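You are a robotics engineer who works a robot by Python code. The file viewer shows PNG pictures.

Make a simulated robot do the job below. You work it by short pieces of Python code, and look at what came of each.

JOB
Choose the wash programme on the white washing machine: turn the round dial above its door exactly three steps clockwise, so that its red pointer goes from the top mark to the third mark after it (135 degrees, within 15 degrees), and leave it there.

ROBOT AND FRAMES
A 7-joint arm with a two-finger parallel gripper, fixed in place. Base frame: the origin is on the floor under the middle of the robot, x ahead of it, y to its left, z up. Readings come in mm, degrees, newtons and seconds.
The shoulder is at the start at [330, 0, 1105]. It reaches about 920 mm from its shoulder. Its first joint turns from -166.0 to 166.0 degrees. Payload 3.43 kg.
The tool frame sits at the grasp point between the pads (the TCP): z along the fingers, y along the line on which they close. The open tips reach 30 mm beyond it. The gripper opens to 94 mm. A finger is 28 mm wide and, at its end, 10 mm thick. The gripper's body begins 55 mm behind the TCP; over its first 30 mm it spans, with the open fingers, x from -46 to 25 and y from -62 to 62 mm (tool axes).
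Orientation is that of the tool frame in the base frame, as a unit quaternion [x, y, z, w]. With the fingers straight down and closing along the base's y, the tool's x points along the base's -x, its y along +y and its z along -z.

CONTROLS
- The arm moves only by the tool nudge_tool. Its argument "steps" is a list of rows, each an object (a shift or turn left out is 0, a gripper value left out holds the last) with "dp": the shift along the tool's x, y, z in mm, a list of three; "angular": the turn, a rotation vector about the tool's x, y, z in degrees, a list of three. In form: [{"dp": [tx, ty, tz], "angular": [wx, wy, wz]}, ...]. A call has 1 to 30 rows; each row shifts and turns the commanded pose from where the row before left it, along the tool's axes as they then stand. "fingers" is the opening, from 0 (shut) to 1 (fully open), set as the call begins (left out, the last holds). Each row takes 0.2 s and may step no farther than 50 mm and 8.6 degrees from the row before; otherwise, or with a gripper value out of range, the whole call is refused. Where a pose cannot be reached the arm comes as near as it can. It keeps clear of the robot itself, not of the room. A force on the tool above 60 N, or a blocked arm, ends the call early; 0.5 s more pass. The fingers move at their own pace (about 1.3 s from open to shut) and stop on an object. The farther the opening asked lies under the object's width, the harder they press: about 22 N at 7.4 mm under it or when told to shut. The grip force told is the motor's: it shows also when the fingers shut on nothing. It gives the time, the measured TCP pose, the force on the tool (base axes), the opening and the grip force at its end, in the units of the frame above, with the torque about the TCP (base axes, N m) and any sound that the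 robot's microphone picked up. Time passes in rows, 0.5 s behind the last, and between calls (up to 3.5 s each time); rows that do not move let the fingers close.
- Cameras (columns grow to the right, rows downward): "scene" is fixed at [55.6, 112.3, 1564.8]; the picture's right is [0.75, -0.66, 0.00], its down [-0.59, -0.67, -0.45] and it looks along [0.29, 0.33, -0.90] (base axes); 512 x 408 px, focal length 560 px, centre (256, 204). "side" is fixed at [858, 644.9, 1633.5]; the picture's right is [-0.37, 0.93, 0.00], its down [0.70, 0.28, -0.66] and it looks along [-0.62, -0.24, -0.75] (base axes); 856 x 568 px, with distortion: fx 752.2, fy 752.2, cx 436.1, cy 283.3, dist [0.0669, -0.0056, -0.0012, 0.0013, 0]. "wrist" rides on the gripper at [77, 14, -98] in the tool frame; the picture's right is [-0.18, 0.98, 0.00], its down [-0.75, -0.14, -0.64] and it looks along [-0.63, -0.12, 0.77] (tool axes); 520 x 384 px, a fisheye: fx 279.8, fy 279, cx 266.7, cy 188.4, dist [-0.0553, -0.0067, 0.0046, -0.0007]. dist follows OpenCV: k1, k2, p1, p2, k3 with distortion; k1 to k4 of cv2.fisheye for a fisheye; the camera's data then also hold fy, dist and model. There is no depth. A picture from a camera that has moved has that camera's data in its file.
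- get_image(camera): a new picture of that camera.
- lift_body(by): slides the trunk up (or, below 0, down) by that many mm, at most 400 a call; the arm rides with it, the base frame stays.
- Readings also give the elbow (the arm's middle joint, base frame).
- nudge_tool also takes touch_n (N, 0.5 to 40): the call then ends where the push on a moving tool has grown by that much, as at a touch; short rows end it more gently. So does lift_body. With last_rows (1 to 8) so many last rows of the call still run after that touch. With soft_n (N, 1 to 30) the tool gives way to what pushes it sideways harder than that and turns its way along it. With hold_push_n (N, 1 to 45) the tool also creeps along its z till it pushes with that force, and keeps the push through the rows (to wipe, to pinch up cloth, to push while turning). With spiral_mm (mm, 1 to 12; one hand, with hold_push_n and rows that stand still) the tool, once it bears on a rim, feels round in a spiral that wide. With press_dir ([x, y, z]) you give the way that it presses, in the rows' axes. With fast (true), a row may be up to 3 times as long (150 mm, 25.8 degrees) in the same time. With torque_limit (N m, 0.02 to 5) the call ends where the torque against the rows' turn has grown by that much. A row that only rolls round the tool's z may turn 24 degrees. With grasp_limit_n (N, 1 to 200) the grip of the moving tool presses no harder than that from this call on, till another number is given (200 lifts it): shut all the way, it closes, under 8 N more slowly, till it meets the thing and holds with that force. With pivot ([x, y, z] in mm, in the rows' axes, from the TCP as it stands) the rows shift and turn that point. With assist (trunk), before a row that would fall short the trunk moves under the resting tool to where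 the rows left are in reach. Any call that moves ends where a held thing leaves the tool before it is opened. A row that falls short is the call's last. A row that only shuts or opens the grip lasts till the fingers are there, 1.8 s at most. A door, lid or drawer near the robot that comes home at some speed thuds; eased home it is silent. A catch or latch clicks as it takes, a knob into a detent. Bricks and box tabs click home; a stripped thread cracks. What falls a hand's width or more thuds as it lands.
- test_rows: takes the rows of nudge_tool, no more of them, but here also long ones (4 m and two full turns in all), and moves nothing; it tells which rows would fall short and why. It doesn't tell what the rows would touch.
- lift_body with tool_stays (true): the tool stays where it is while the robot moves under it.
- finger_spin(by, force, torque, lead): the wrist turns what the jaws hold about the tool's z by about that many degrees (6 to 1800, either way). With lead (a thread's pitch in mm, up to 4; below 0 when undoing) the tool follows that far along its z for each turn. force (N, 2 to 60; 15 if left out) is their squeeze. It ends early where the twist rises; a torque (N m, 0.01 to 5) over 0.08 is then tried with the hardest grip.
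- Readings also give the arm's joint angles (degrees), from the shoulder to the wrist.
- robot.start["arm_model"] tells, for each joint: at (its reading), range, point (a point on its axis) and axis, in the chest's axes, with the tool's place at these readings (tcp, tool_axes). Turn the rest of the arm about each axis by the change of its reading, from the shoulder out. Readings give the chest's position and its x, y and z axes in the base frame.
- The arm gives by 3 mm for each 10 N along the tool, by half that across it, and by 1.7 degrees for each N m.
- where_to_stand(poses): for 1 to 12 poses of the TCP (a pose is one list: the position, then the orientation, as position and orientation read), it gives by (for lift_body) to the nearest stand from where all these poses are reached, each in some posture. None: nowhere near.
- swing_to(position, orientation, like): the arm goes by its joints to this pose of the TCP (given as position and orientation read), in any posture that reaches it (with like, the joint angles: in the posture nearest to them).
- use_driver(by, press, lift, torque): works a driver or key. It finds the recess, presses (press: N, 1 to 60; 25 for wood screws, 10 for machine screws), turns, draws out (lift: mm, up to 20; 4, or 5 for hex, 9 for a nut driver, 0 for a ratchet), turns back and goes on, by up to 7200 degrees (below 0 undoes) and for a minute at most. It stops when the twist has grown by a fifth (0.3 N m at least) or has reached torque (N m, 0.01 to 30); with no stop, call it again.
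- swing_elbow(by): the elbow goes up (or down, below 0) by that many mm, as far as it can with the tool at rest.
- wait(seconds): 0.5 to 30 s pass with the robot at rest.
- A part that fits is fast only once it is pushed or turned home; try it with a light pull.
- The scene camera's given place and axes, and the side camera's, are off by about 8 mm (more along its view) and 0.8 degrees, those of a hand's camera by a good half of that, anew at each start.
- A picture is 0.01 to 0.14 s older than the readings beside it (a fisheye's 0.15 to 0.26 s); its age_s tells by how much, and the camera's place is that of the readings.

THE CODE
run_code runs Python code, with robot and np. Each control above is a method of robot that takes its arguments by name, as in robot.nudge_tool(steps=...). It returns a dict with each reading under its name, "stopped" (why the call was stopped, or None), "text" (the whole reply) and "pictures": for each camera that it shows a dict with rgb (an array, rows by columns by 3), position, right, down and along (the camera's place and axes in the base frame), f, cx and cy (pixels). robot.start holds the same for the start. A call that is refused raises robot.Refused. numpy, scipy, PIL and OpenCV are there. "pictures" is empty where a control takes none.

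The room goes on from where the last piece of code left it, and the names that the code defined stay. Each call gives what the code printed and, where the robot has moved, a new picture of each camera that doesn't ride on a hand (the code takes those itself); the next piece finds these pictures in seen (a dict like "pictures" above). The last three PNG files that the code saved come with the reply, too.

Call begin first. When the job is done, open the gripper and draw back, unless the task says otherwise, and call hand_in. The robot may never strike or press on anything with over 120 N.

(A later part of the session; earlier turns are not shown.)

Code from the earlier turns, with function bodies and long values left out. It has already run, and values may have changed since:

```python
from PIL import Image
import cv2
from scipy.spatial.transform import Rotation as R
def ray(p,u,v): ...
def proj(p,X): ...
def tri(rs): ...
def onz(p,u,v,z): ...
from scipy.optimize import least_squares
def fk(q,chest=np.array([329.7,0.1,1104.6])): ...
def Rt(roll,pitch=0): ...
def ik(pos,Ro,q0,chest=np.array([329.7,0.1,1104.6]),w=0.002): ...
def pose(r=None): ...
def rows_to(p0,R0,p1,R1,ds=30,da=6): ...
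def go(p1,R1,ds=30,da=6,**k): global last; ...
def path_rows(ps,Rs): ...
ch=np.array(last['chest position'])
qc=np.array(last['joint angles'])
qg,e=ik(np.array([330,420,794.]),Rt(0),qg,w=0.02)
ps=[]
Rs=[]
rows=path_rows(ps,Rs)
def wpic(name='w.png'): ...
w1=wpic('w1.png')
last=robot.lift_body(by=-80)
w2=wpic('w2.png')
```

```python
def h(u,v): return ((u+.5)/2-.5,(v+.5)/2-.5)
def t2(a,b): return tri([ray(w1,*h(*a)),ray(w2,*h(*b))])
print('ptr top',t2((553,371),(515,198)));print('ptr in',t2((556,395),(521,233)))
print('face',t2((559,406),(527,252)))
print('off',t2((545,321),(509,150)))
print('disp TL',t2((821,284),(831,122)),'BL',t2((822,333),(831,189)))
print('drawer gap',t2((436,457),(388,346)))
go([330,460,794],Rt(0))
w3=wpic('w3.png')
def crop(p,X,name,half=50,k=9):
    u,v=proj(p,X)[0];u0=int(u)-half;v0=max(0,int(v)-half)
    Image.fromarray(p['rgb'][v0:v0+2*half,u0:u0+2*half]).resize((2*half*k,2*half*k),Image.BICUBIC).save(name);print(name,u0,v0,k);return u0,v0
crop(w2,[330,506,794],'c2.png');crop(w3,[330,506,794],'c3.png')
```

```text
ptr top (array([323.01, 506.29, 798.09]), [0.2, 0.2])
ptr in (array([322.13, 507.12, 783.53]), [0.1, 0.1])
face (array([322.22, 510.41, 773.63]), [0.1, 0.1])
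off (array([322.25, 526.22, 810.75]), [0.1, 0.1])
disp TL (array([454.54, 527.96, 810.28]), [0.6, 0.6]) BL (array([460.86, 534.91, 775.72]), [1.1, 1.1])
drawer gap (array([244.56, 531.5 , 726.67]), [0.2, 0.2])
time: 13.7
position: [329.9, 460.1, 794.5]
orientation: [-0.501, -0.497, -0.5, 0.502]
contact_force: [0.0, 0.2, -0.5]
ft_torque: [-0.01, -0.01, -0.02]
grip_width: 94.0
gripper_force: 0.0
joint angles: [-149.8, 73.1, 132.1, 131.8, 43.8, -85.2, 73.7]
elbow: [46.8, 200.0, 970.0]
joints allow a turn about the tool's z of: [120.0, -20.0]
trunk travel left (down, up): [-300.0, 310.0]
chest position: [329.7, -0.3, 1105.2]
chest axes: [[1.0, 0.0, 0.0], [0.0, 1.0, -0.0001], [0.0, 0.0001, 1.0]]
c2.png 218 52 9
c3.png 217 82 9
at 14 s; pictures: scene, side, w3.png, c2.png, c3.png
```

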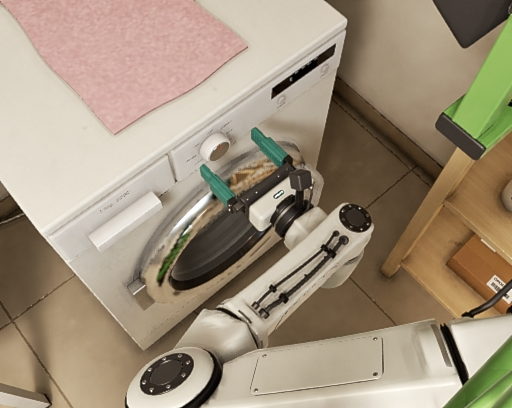

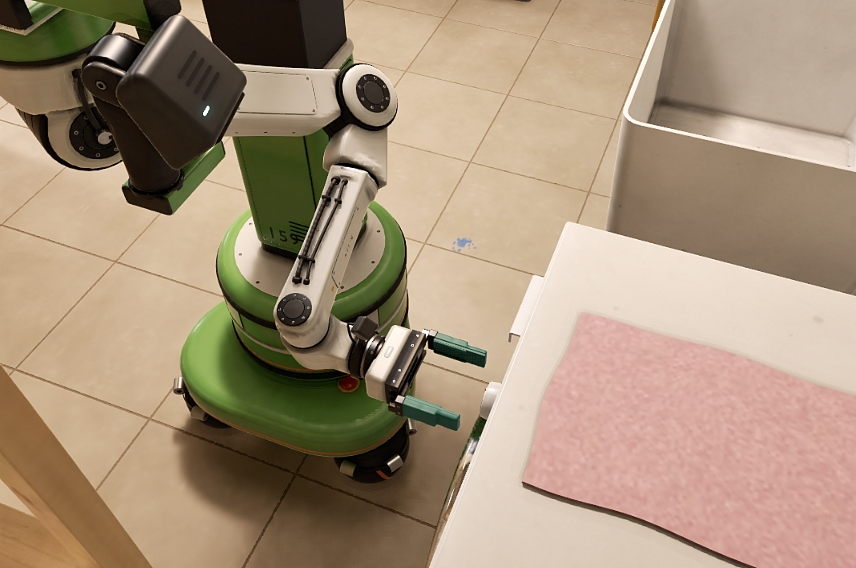

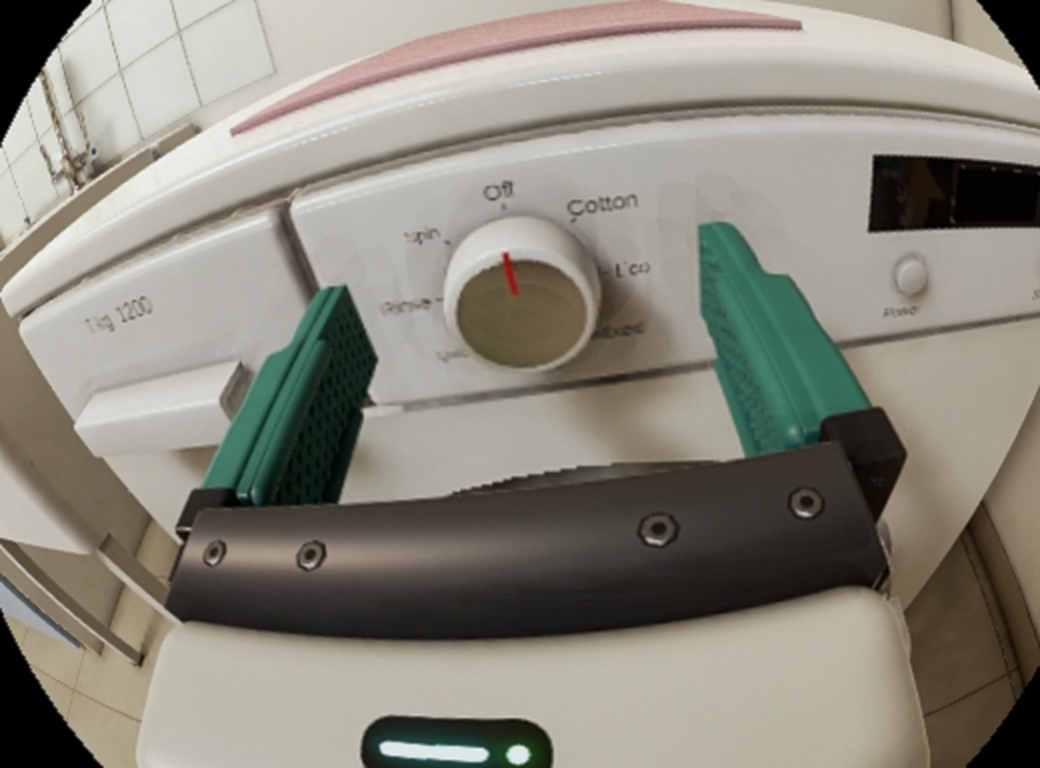

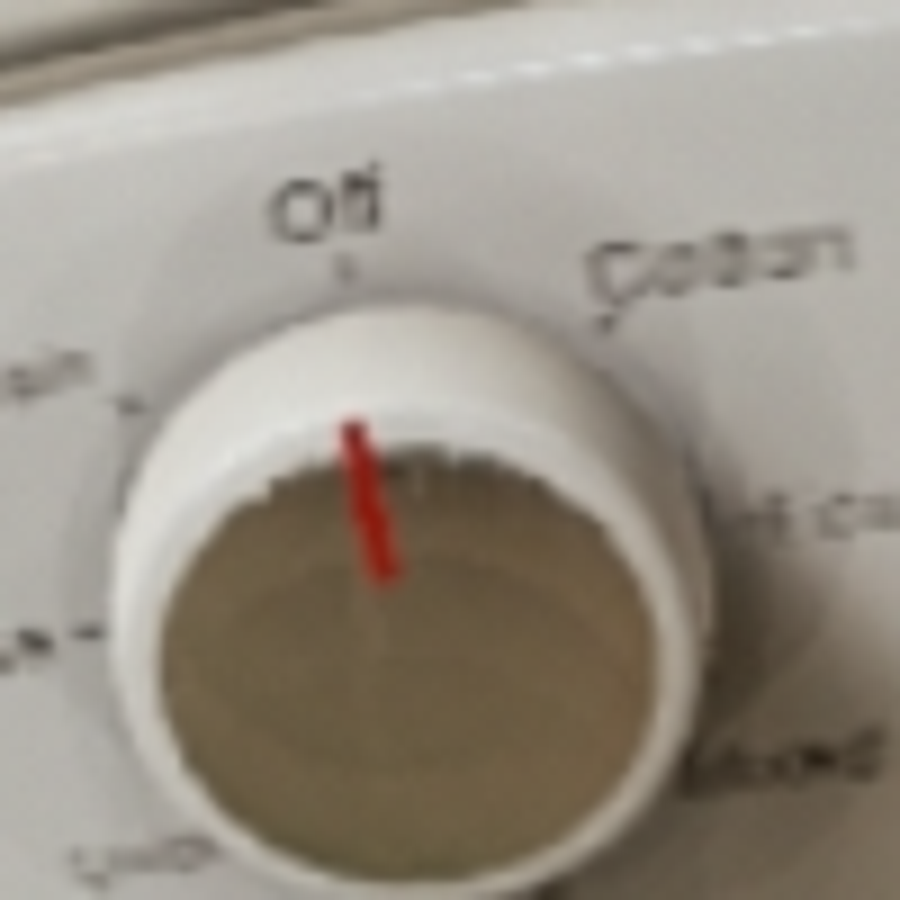

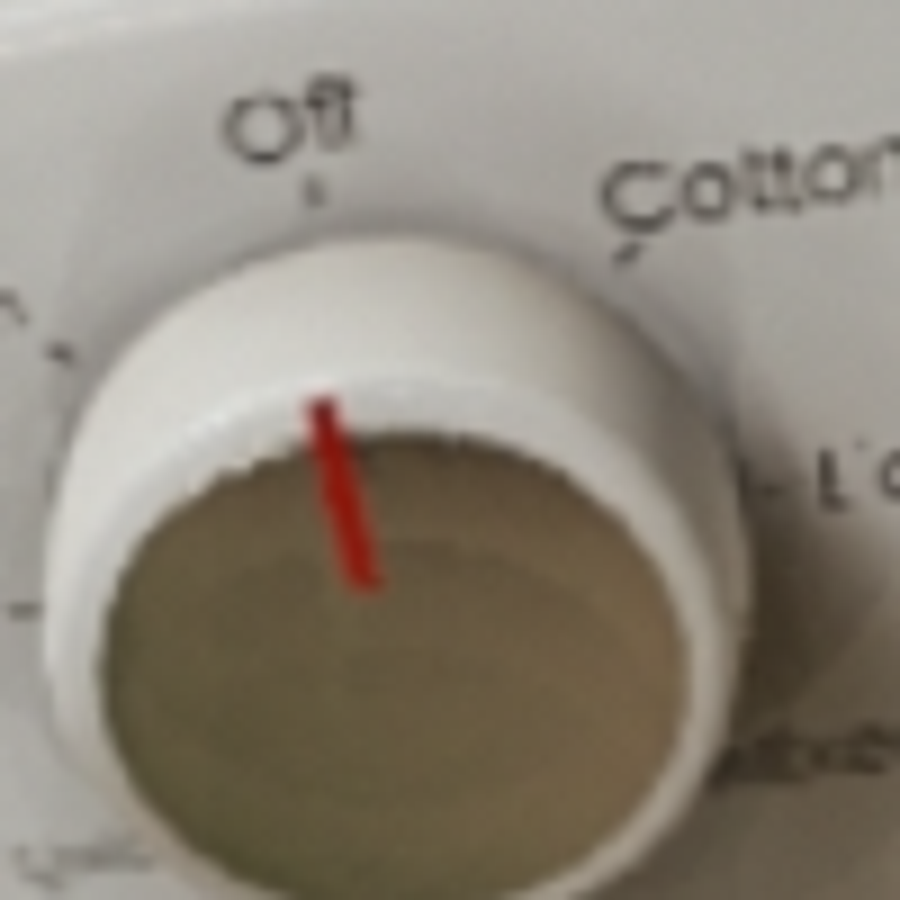

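```python
views=[]
def grab(name=None):
    p=robot.get_image(camera='wrist')['pictures']['wrist']
    if name: Image.fromarray(p['rgb']).resize((1040,768),Image.LANCZOS).save(name)
    return p
def qgo(*a,**k):
    global last
    p0,R0=pose()
    ds=k.pop('ds',30);da=k.pop('da',6)
    last=robot.nudge_tool(steps=rows_to(p0,R0,a[0],a[1],ds,da)+[{}]*2,**k)
    print({x:last.get(x) for x in ('position','contact_force','ft_torque','grip_width','stopped','joint angles')},[l for l in last['text'].split('\n') if 'allow' in l or 'sound' in l or 'short' in l])
qgo([322,455,778],Rt(0));w4=grab('w4.png');views.append((w4,pose()))
qgo([322,455,778],Rt(50));w5=grab('w5.png');views.append((w5,pose()))
qgo([322,455,778],Rt(100));w6=grab('w6.png');views.append((w6,pose()))
```

```text
{'position': [323.6, 452.2, 777.3], 'contact_force': [0.7, 0.7, 0.6], 'ft_torque': [-0.03, 0.0, 0.01], 'grip_width': 94.0, 'stopped': None, 'joint angles': [-150.6, 72.2, 134.6, 130.4, 45.9, -84.8, 71.6]} ["joints allow a turn about the tool's z of: [120.0, -20.0]"]
{'position': [321.3, 455.5, 778.0], 'contact_force': [-0.7, 0.0, -0.2], 'ft_torque': [-0.02, -0.01, 0.05], 'grip_width': 94.0, 'stopped': None, 'joint angles': [-138.8, 80.6, 140.1, 129.2, 40.9, -95.7, 110.8]} ["joints allow a turn about the tool's z of: [70.0, -70.0]"]
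{'position': [321.2, 456.0, 779.6], 'contact_force': [-0.6, -0.8, -0.6], 'ft_torque': [-0.01, -0.03, 0.03], 'grip_width': 94.0, 'stopped': None, 'joint angles': [-131.9, 83.8, 143.6, 128.4, 36.7, -101.8, 155.2]} ["joints allow a turn about the tool's z of: [20.0, -90.0]"]
at 19 s; pictures: scene, side, w4.png, w5.png, w6.png
```

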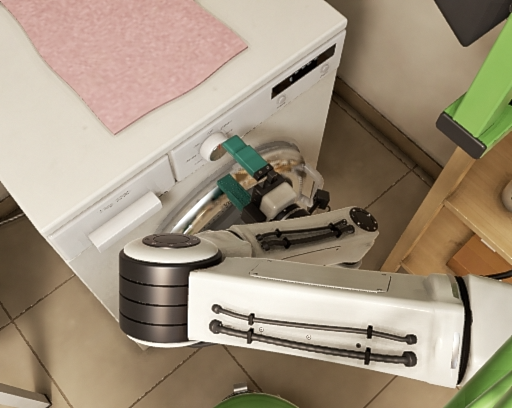

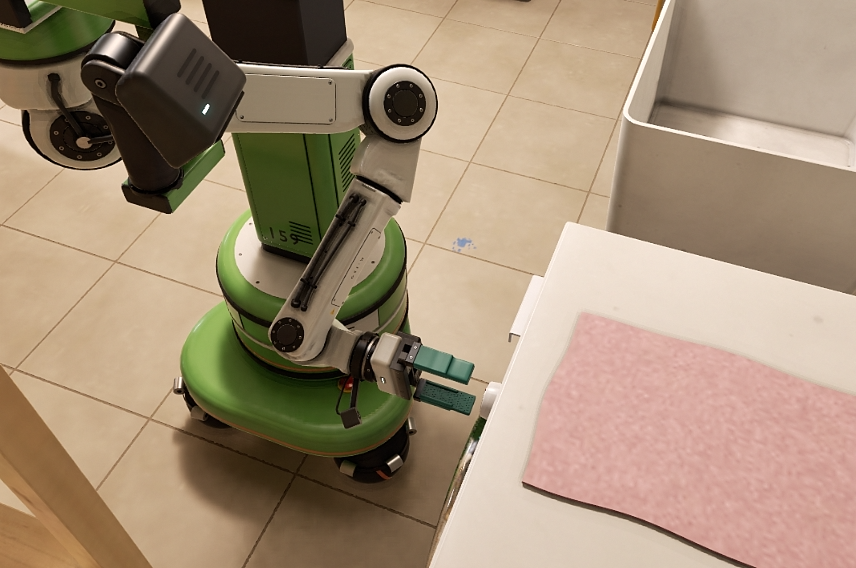

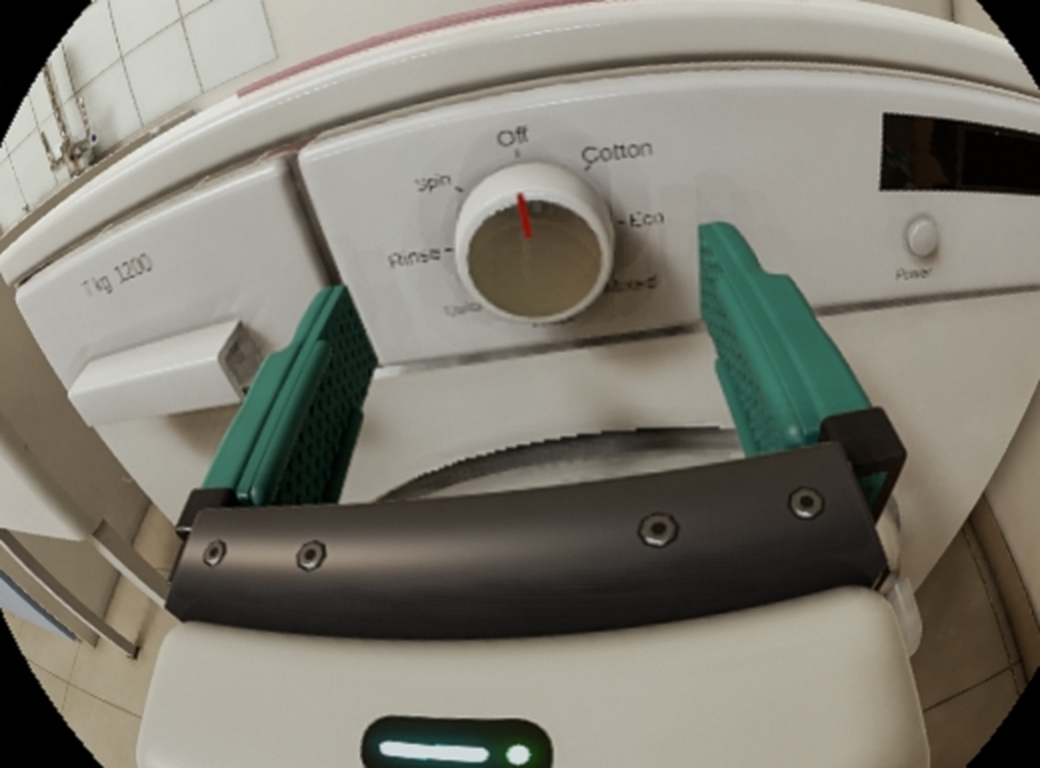

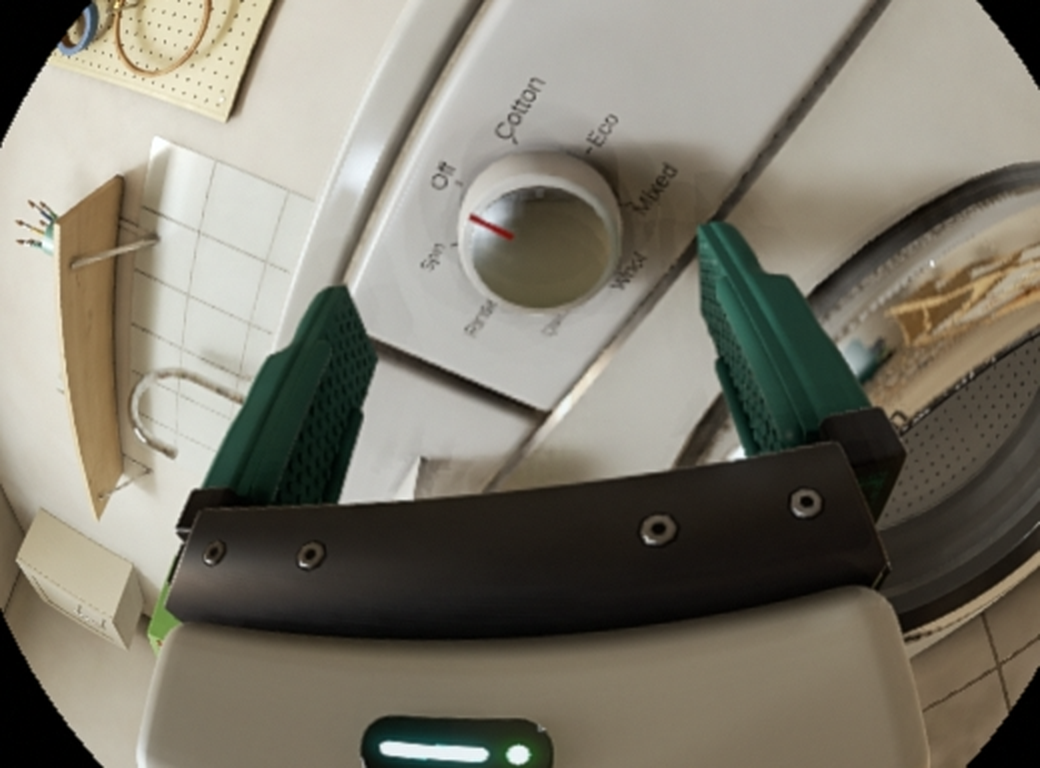

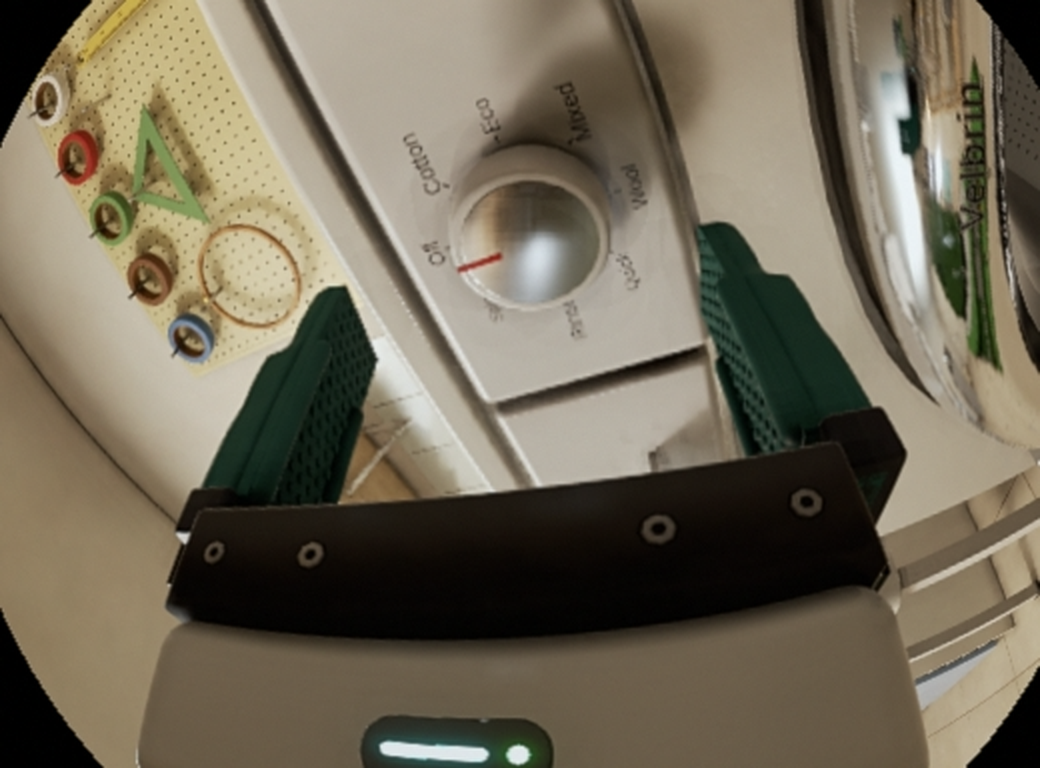

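```python
V={1:w1,2:w2,3:w3,4:w4,5:w5,6:w6}
obs={'top':{1:(553,371),2:(515,198),3:(506,253),4:(520,194),5:(470,216),6:(459,270)},
'in':{1:(556,395),2:(521,233),3:(515,295),4:(528,238),5:(513,237),6:(501,257)},
'off':{2:(513,163),3:(504,206),4:(517,153),5:(459,183),6:(448,250)},
'cot':{2:(571,175),3:(573,220),4:(587,167),5:(514,140),6:(446,187)},
'spin':{2:(465,194),3:(447,242),4:(459,189),5:(454,245)},
'eco':{3:(604,273),4:(622,223),5:(588,151),6:(496,137)},
'rinse':{2:(456,244),3:(439,299),4:(449,250)},
'mixed':{5:(628,205),6:(572,143)},
'disp':{1:(821,284),2:(831,122),3:(873,155),4:(883,114)},
'gap':{1:(436,457),2:(388,346),5:(549,413),6:(706,345)}}
def corr(p,c):
    M=np.stack([p['right'],p['down'],p['along']],1);q=dict(p)
    q['position']=p['position']+M@c[:3];M2=M@R.from_rotvec(c[3:],degrees=True).as_matrix()
    q['right'],q['down'],q['along']=M2.T;return q
names=list(obs)
X0=np.array([tri([ray(V[k],*h(*uv)) for k,uv in obs[n].items()])[0] for n in names])
for n,x in zip(names,X0): print(n,x)
def res(z):
    c=z[:6];X=z[6:].reshape(-1,3);r=[c[:3]/3,c[3:]/0.35]
    for n,x in zip(names,X):
        for k,uv in obs[n].items(): r.append((proj(corr(V[k],c),x)[0]-h(*uv))/0.8)
    return np.concatenate(r)
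o=least_squares(res,np.r_[np.zeros(6),X0.ravel()]);cc=o.x[:6];print('c',cc,np.sqrt(np.mean(o.fun**2)))
XX=dict(zip(names,o.x[6:].reshape(-1,3)))
for n in names: print(n,XX[n])
def ony(p,u,v,y):
    o_,d=ray(p,u,v);return o_+d*(y-o_[1])/d[1]
# overlay
def overlay(p,C,yf,yb,r,name):
    p=corr(p,cc);k=7;u,v=proj(p,[C[0],yf,C[1]])[0];u0=int(u)-60;v0=int(v)-70
    im=cv2.resize(p['rgb'][v0:v0+120,u0:u0+120],None,fx=k,fy=k,interpolation=cv2.INTER_CUBIC)
    t=np.radians(np.arange(0,360,10))
    for y,col in((yf,(0,255,0)),(yb,(0,0,255))):
        for a in proj(p,np.stack([C[0]+r*np.sin(t),0*t+y,C[1]+r*np.cos(t)],1)):
            cv2.circle(im,(int((a[0]-u0+.5)*k),int((a[1]-v0+.5)*k)),2,col,-1)
    return im
T=np.array([XX[n] for n in('off','cot','eco','mixed','spin','rinse')]);ang=np.radians([0,45,90,135,-45,-90])
f=least_squares(lambda z:np.r_[z[0]+z[2]*np.sin(ang)-T[:,0],z[1]+z[2]*np.cos(ang)-T[:,2]],[322,777,28]);print(f.x,f.fun)
Image.fromarray(np.hstack([overlay(w,f.x[:2],XX['in'][1],T[:,1].mean(),22,'') for w in (w4,w6)])).save('ov.png')
```

```text
top [323.77 505.3  799.95]
in [323.31 505.09 785.98]
off [323.61 525.91 806.73]
cot [344.49 526.42 797.87]
spin [302.07 525.91 797.8 ]
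eco [353.15 527.31 776.59]
rinse [288.15 541.65 767.92]
mixed [344.92 530.73 756.53]
disp [454.99 529.21 809.98]
gap [247.58 530.73 729.99]
c [ 4.26  1.88 -2.31  0.63 -0.13 -0.11] 1.200368041564468
top [326.03 507.69 798.25]
in [325.67 507.32 783.92]
off [325.66 529.19 805.32]
cot [347.18 529.5  796.33]
spin [304.18 529.85 796.32]
eco [355.85 530.02 774.22]
rinse [292.13 539.57 769.42]
mixed [345.72 532.88 752.52]
disp [460.17 528.99 810.77]
gap [248.11 534.06 726.49]
[324.76 773.44  31.33] [-0.9  -0.27  0.24  1.2  -1.57  1.3  -0.55 -0.73 -0.78 -1.23 -0.73  4.02]
at 19 s; pictures: ov.png
```

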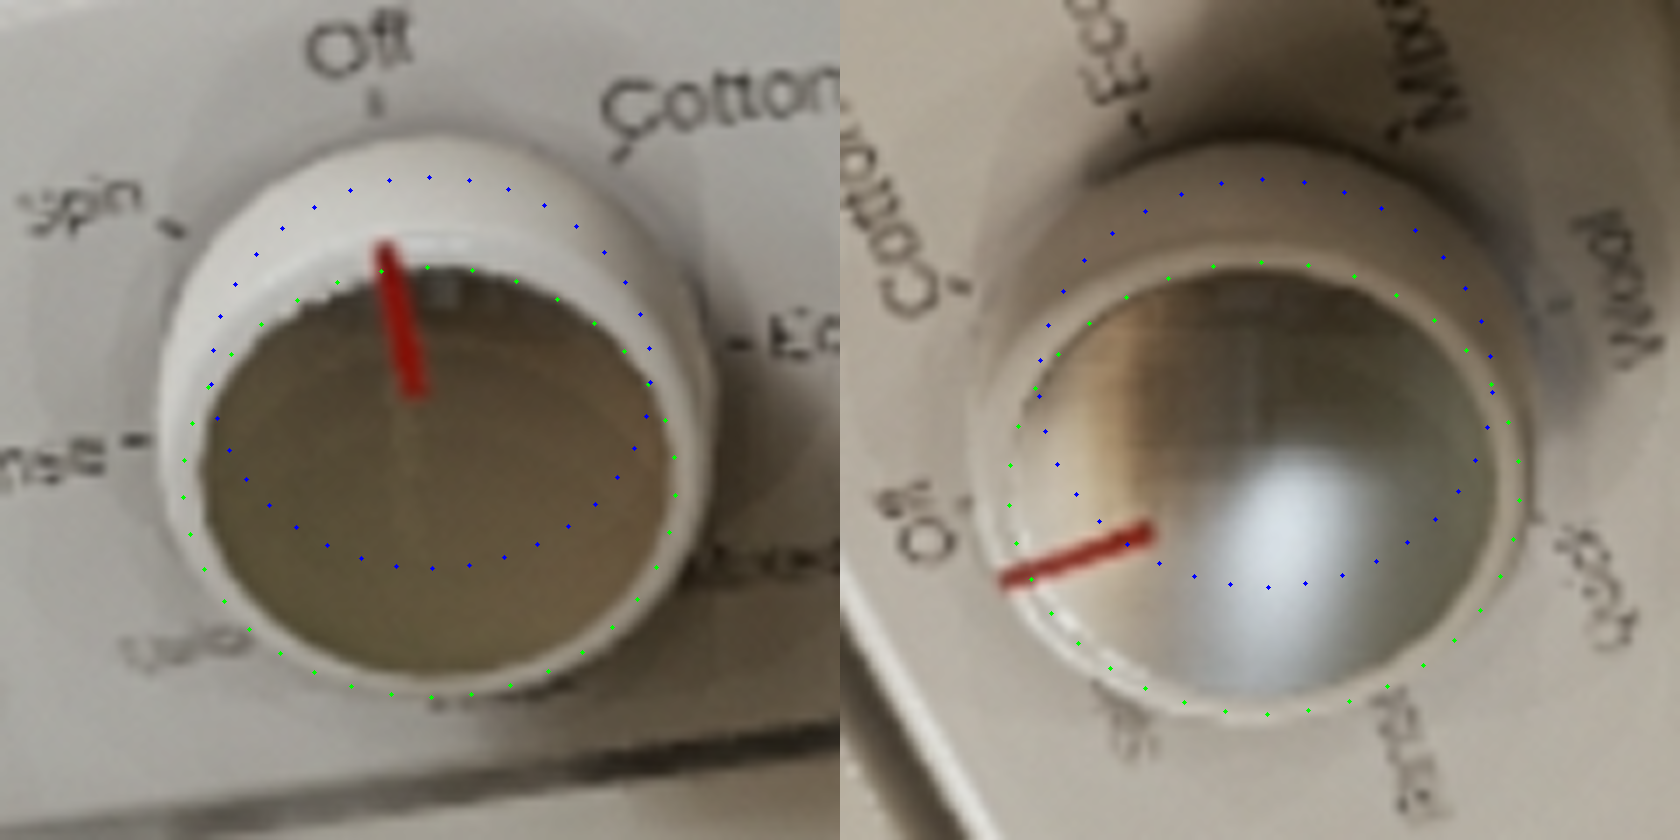

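```python
C=np.array([325.6,774.7])
qgo([C[0],460,C[1]],Rt(0))
qgo([C[0],465,C[1]],Rt(0),fingers=0.75)
qgo([C[0],492,C[1]],Rt(0),ds=4,touch_n=4)
print(last['text'])
w7=grab('w7.png')
p,Rr=pose()
rows=[{'angular':[0,0,7.5]}]*12
print(robot.test_rows(steps=rows)['text'])
```

```text
{'position': [326.1, 460.2, 774.4], 'contact_force': [0.8, -0.2, -0.2], 'ft_torque': [0.03, 0.01, 0.02], 'grip_width': 94.0, 'stopped': None, 'joint angles': [-155.7, 67.1, 131.4, 129.5, 47.5, -78.3, 76.8]} ["joints allow a turn about the tool's z of: [120.0, 0.0]"]
{'position': [325.0, 464.3, 775.1], 'contact_force': [-0.2, 1.2, -0.7], 'ft_torque': [0.01, -0.03, 0.02], 'grip_width': 70.9, 'stopped': None, 'joint angles': [-155.4, 67.5, 131.0, 128.9, 47.1, -77.5, 76.3]} ["joints allow a turn about the tool's z of: [120.0, 0.0]"]
{'position': [326.4, 492.0, 774.0], 'contact_force': [0.0, -0.1, 0.0], 'ft_torque': [0.01, 0.0, 0.01], 'grip_width': 70.9, 'stopped': None, 'joint angles': [-152.6, 67.3, 127.5, 124.8, 44.6, -75.9, 75.7]} ["joints allow a turn about the tool's z of: [120.0, -250.0]"]
time: 25.7
position: [326.4, 492.0, 774.0]
orientation: [0.5, 0.501, 0.499, -0.5]
contact_force: [0.0, -0.1, 0.0]
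mean force: [-0.29, -0.02, -0.23]
ft_torque: [0.01, 0.0, 0.01]
grip_width: 70.9
gripper_force: 0.0
joint angles: [-152.6, 67.3, 127.5, 124.8, 44.6, -75.9, 75.7]
elbow: [48.8, 180.3, 941.0]
joints allow a turn about the tool's z of: [120.0, -250.0]
trunk travel left (down, up): [-300.0, 310.0]
chest position: [330.0, -0.9, 1104.1]
chest axes: [[1.0, 0.0, 0.0], [0.0, 1.0, -0.0001], [0.0, 0.0001, 1.0]]
every row is in reach
at 26 s; pictures: scene, side, w7.png
```

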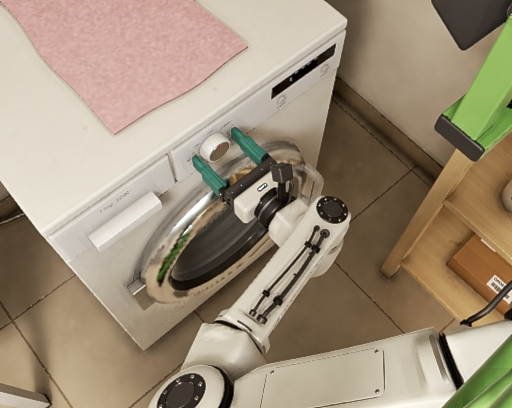

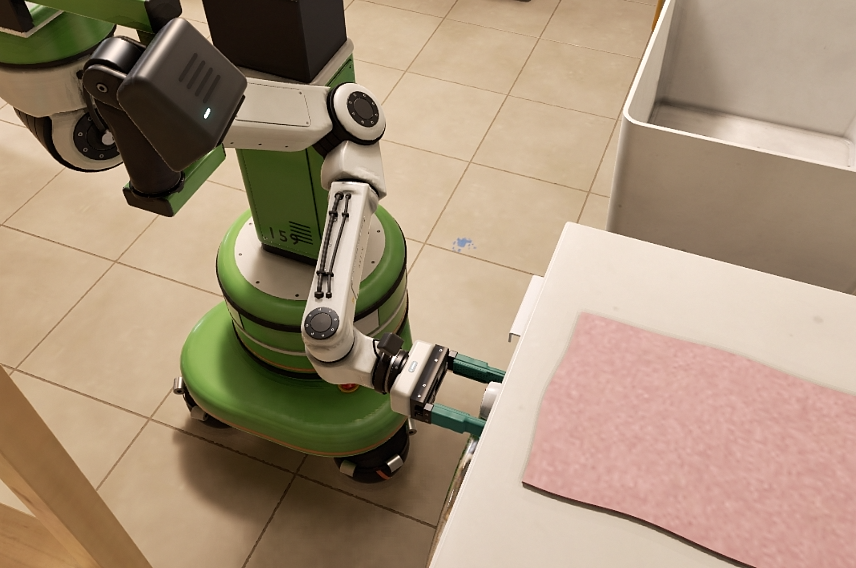

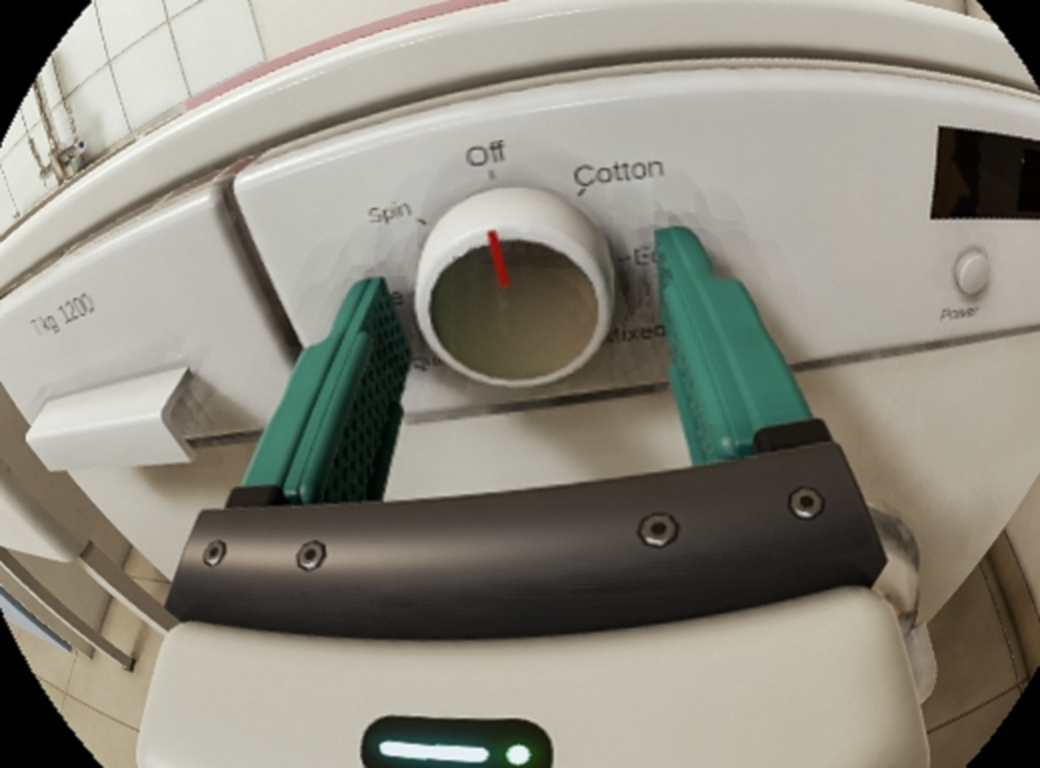

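```python
def nud(steps,**k):
    global last
    last=robot.nudge_tool(steps=steps,**k)
    print('\n'.join(l for l in last['text'].split('\n') if not l.startswith(('chest','trunk','elbow'))))
    print('roll',np.degrees((Rt(0).inv()*pose()[1]).as_rotvec()));print()
nud([{'dp':[0.8,-2.4,1.5]},{},{}],fingers=0.62)
w8=grab('w8.png')
nud([{}]*8,fingers=0,grasp_limit_n=10)
w9=grab('w9.png')
```

```text
time: 26.5
position: [323.7, 493.2, 772.6]
orientation: [0.499, 0.502, 0.499, -0.501]
contact_force: [0.3, 0.1, 0.0]
mean force: [-0.16, 0.08, -0.13]
ft_torque: [0.01, 0.04, -0.02]
grip_width: 58.2
gripper_force: 0.2
joint angles: [-152.8, 67.6, 127.4, 124.8, 44.4, -75.6, 75.4]
joints allow a turn about the tool's z of: [120.0, -250.0]
roll [ 0.29 -0.06 -0.06]

time: 28.6
position: [325.8, 493.6, 772.3]
orientation: [0.499, 0.501, 0.5, -0.499]
contact_force: [3.4, -0.2, 1.0]
mean force: [3.04, 0.29, 0.76]
ft_torque: [0.02, -0.01, 0.06]
grip_width: 51.4
gripper_force: 9.4
joint angles: [-152.7, 67.5, 127.5, 124.7, 44.6, -75.5, 75.3]
joints allow a turn about the tool's z of: [120.0, -250.0]
roll [ 0.06 -0.06 -0.17]
at 29 s; pictures: scene, side, w8.png, w9.png
```

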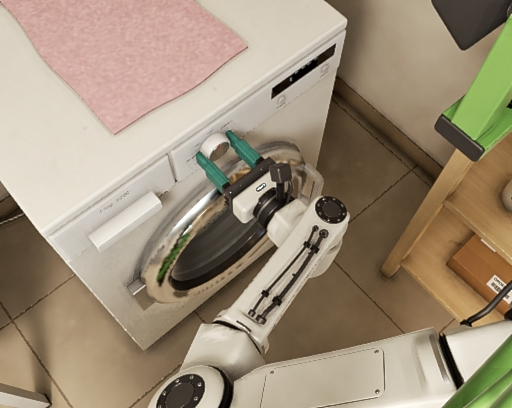

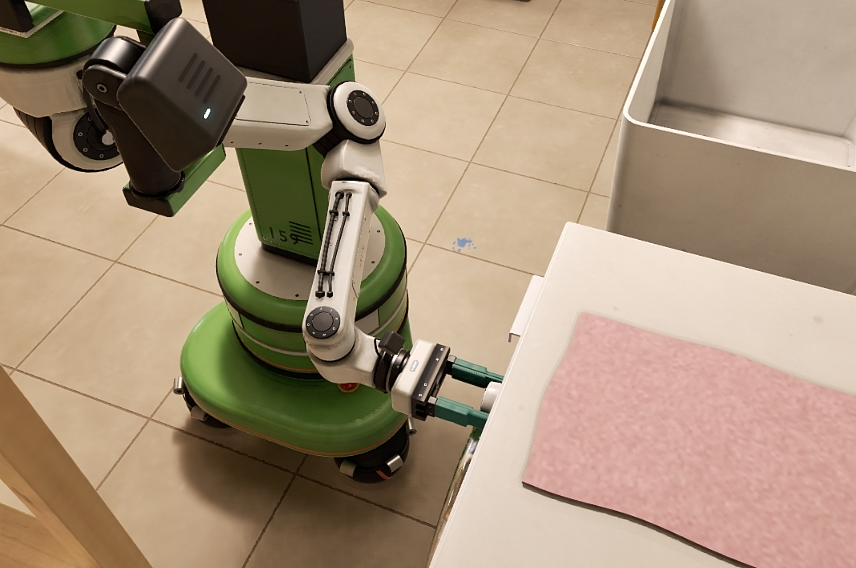

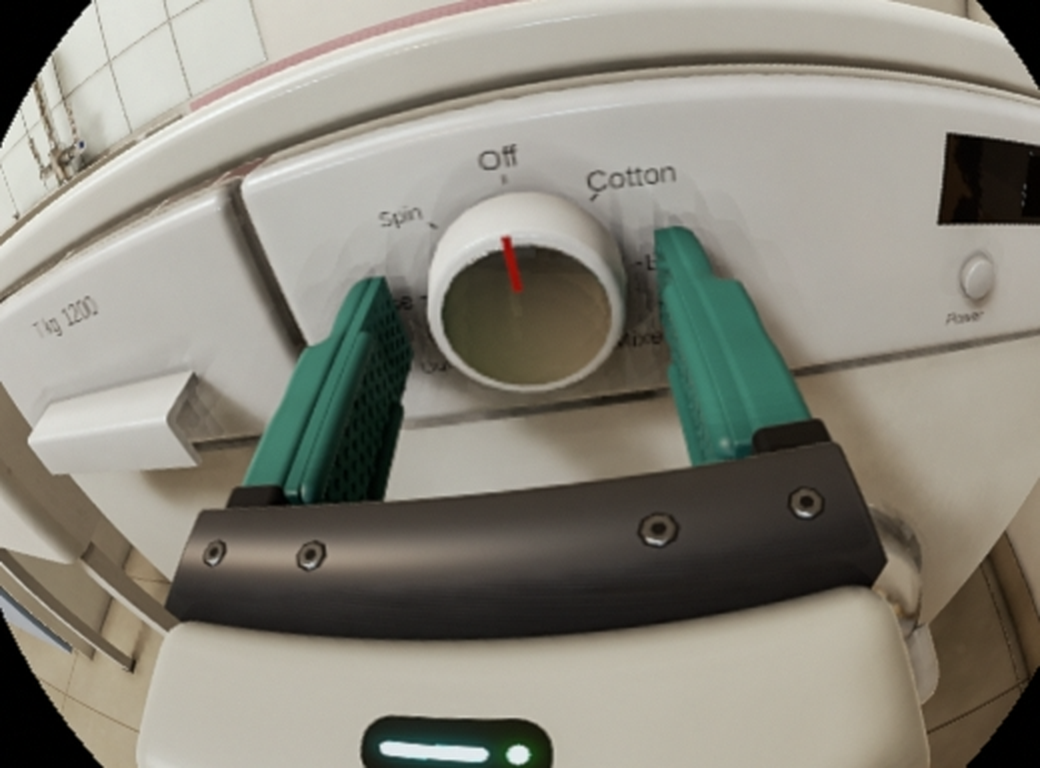

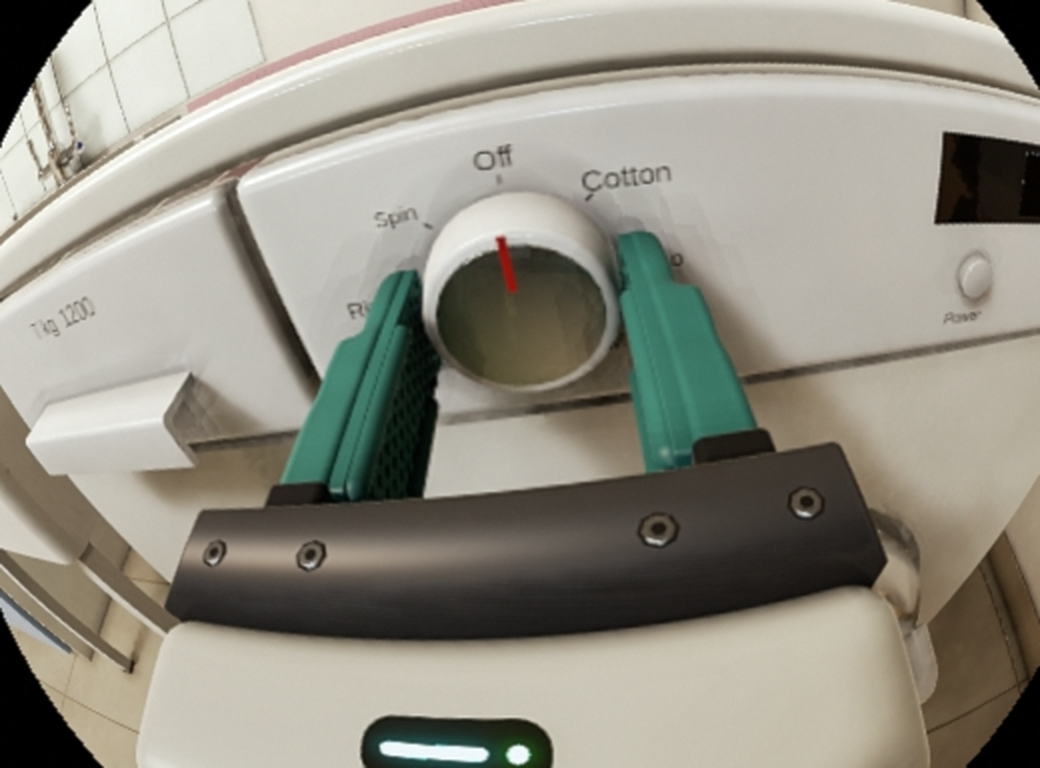

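```python
nud([{'dp':[0,0.5,0]},{},{}],fingers=0,grasp_limit_n=20)
nud([{'angular':[0,0,4.5]}]*10+[{}]*2,torque_limit=0.7)
w10=grab('w10.png')
```

```text
time: 29.3
position: [325.8, 493.6, 772.3]
orientation: [-0.499, -0.501, -0.499, 0.501]
contact_force: [2.3, -1.7, 0.2]
mean force: [2.54, -1.3, 0.23]
ft_torque: [0.01, -0.01, -0.05]
grip_width: 51.9
gripper_force: 21.9
joint angles: [-152.7, 67.6, 127.4, 124.8, 44.5, -75.5, 75.3]
joints allow a turn about the tool's z of: [120.0, -250.0]
roll [ 0.23 -0.   -0.  ]

time: 31.9
position: [323.5, 491.6, 774.9]
orientation: [0.654, 0.269, 0.269, -0.654]
contact_force: [-2.0, -2.0, 0.2]
mean force: [-1.97, -2.16, 1.43]
ft_torque: [0.08, -0.01, 0.05]
grip_width: 51.7
gripper_force: 21.5
joint angles: [-142.9, 76.2, 133.0, 124.1, 40.5, -85.9, 110.7]
joints allow a turn about the tool's z of: [80.0, -300.0]
heard: click
roll [ 0.    0.   45.28]
at 32 s; pictures: scene, side, w10.png
```

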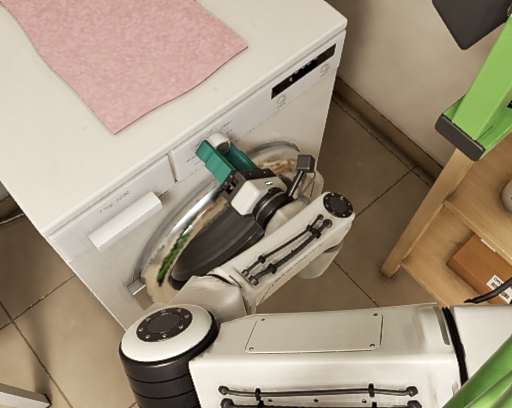

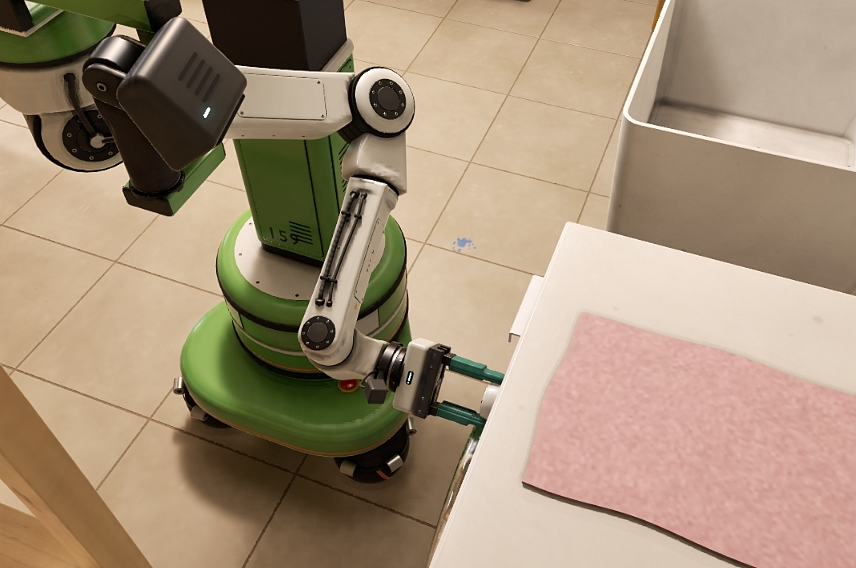

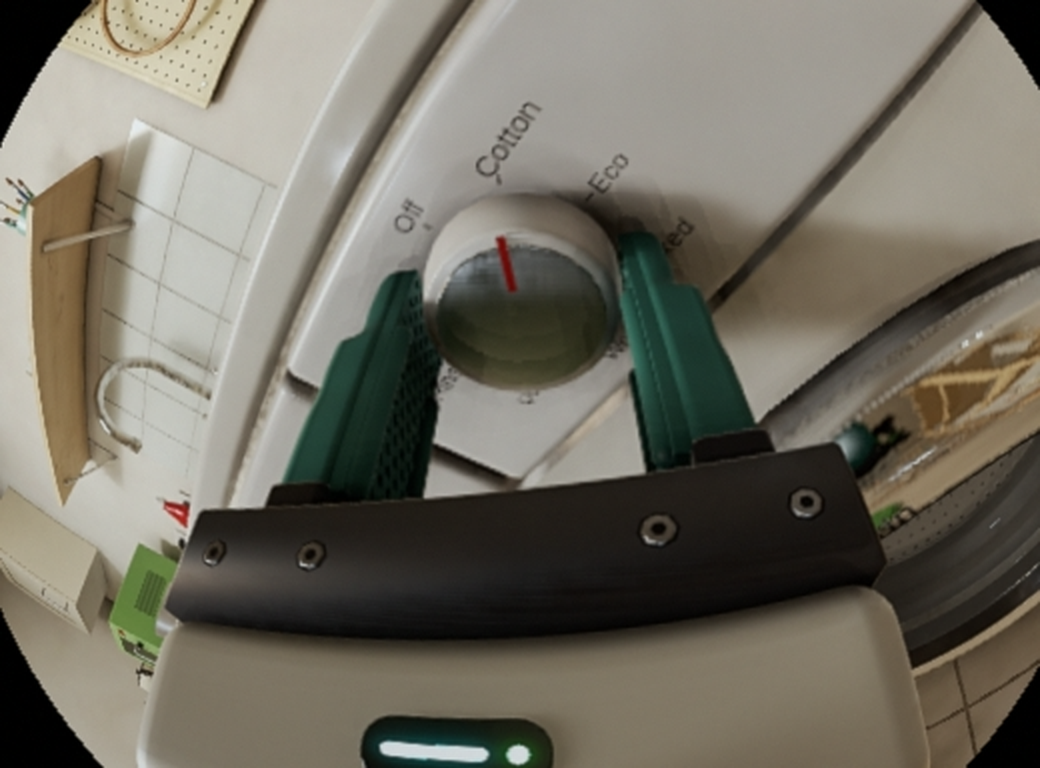

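```python
nud([{}]*6,fingers=0.70)
assert last['grip_width']>62
nud([{'angular':[0,0,-7.5]}]*6+[{}]*2,touch_n=5)
w11=grab('w11.png')
nud([{}]*8,fingers=0,grasp_limit_n=20)
w12=grab('w12.png')
print(robot.test_rows(steps=[{'angular':[0,0,4.5]}]*20)['text'])
```

```text
time: 33.6
position: [323.8, 491.8, 774.4]
orientation: [0.654, 0.269, 0.269, -0.654]
contact_force: [0.0, 0.5, -0.8]
mean force: [-0.41, -0.75, 0.32]
ft_torque: [-0.01, 0.0, 0.02]
grip_width: 66.5
gripper_force: 0.0
joint angles: [-142.8, 76.2, 133.0, 124.1, 40.5, -85.9, 110.7]
joints allow a turn about the tool's z of: [80.0, -300.0]
roll [ 0.    0.   45.28]

time: 35.4
position: [324.7, 494.4, 775.2]
orientation: [0.5, 0.501, 0.5, -0.499]
contact_force: [0.9, -0.8, 0.6]
mean force: [-0.13, 0.22, -0.15]
ft_torque: [0.01, 0.0, 0.03]
grip_width: 66.5
gripper_force: 0.1
joint angles: [-153.1, 67.4, 127.4, 124.6, 44.6, -75.1, 75.4]
joints allow a turn about the tool's z of: [120.0, -250.0]
roll [ 0.   -0.11 -0.11]

time: 37.6
position: [325.6, 492.7, 774.3]
orientation: [0.5, 0.501, 0.5, -0.499]
contact_force: [3.5, 0.4, 1.0]
mean force: [2.74, 0.15, 0.82]
ft_torque: [0.01, 0.03, 0.01]
grip_width: 51.2
gripper_force: 22.2
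joint angles: [-153.0, 67.3, 127.4, 124.6, 44.7, -75.0, 75.4]
joints allow a turn about the tool's z of: [120.0, -250.0]
roll [ 0.   -0.11 -0.11]

every row is in reach
at 38 s; pictures: scene, side, w11.png, w12.png
```

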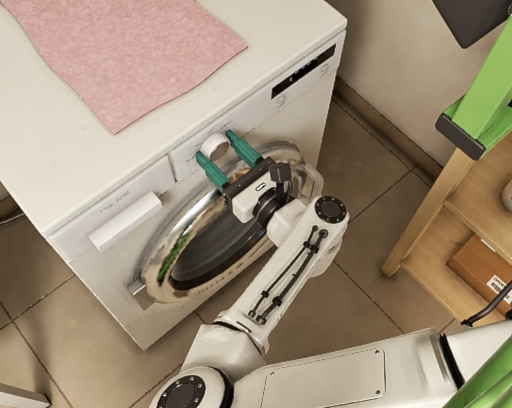

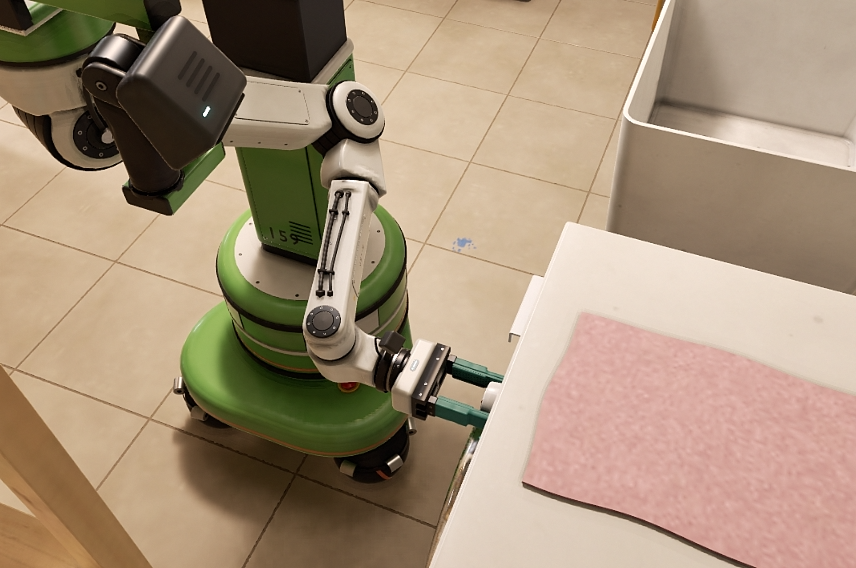

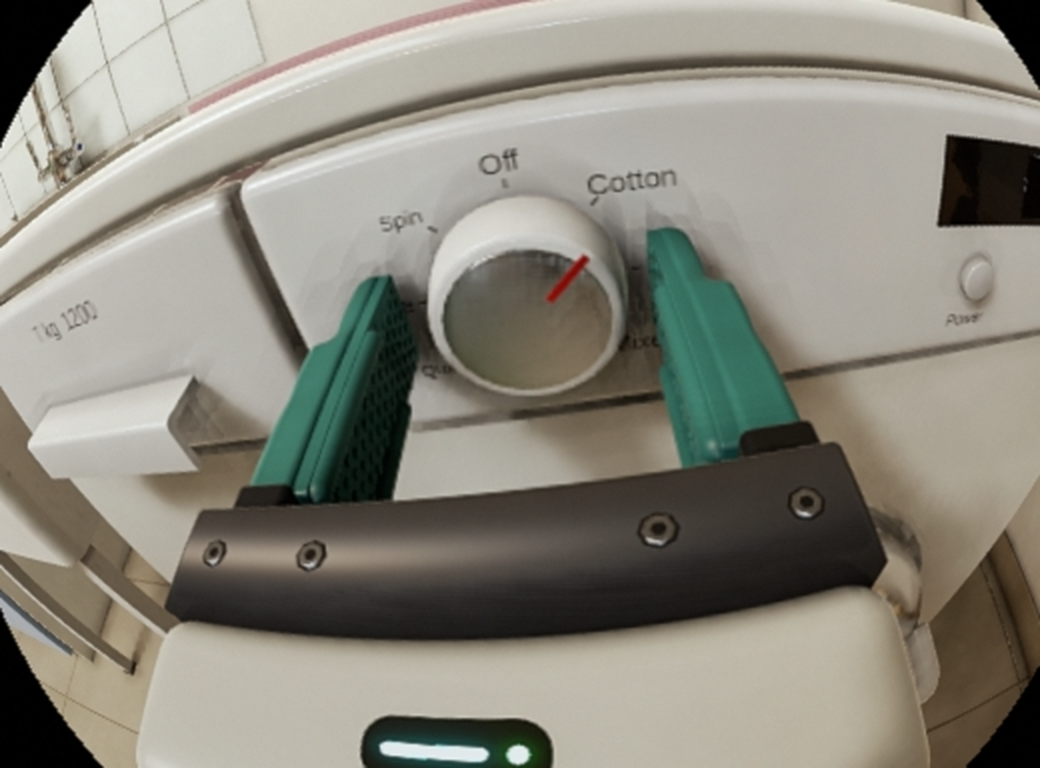

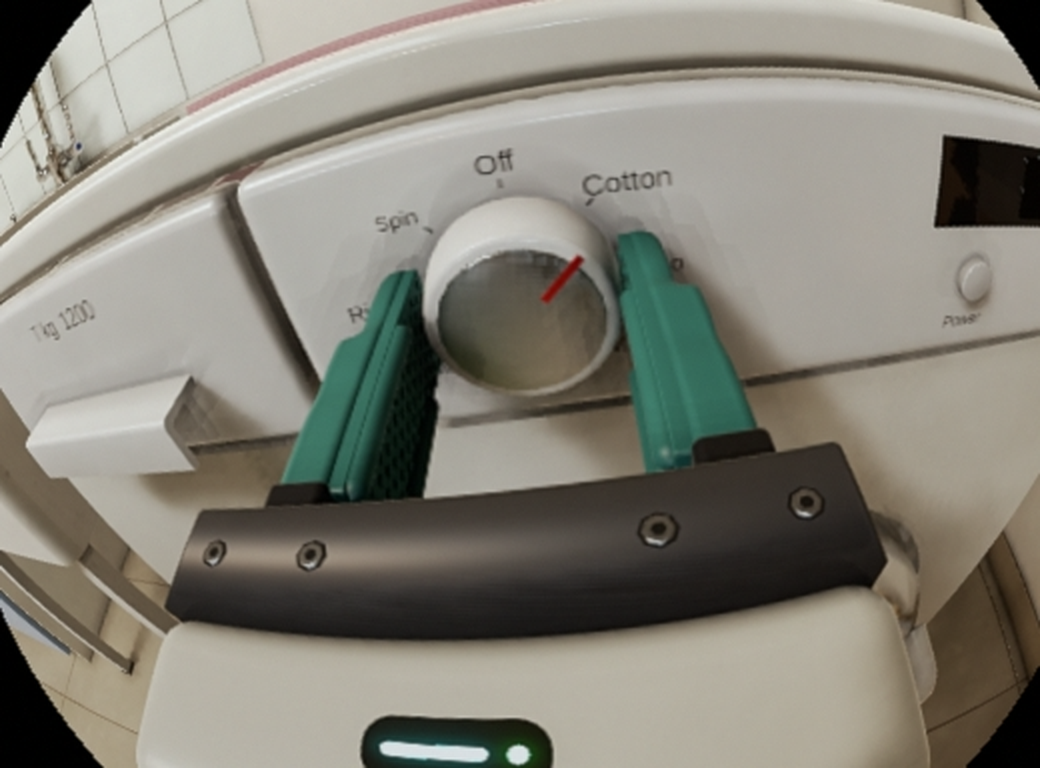

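```python
nud([{'angular':[0,0,4.5]}]*10+[{}]*2,torque_limit=0.7)
w13=grab('w13.png')
if last['stopped'] is None and np.linalg.norm(last['contact_force'])<12:
    nud([{'angular':[0,0,4.5]}]*10+[{}]*2,torque_limit=0.7)
    w14=grab('w14.png')
```

```text
time: 40.1
position: [323.3, 493.7, 776.3]
orientation: [-0.652, -0.27, -0.273, 0.653]
contact_force: [-0.1, -1.4, 4.1]
mean force: [-0.19, -1.11, 4.22]
ft_torque: [-0.04, -0.02, -0.08]
grip_width: 51.2
gripper_force: 21.8
joint angles: [-142.7, 76.4, 133.2, 124.0, 40.8, -85.8, 109.9]
joints allow a turn about the tool's z of: [80.0, -300.0]
heard: click
roll [-0.12  0.24 44.82]

time: 42.6
position: [323.4, 494.3, 775.2]
orientation: [-0.705, 0.0, 0.001, 0.709]
contact_force: [-2.4, -1.4, 6.9]
mean force: [-2.36, -2.15, 7.84]
ft_torque: [0.22, -0.04, 0.07]
grip_width: 51.2
gripper_force: 21.9
joint angles: [-131.8, 84.1, 139.6, 123.4, 34.2, -96.0, 144.7]
joints allow a turn about the tool's z of: [30.0, -340.0]
heard: click
roll [ 0.32  0.19 90.08]
at 43 s; pictures: scene, side, w13.png, w14.png
```

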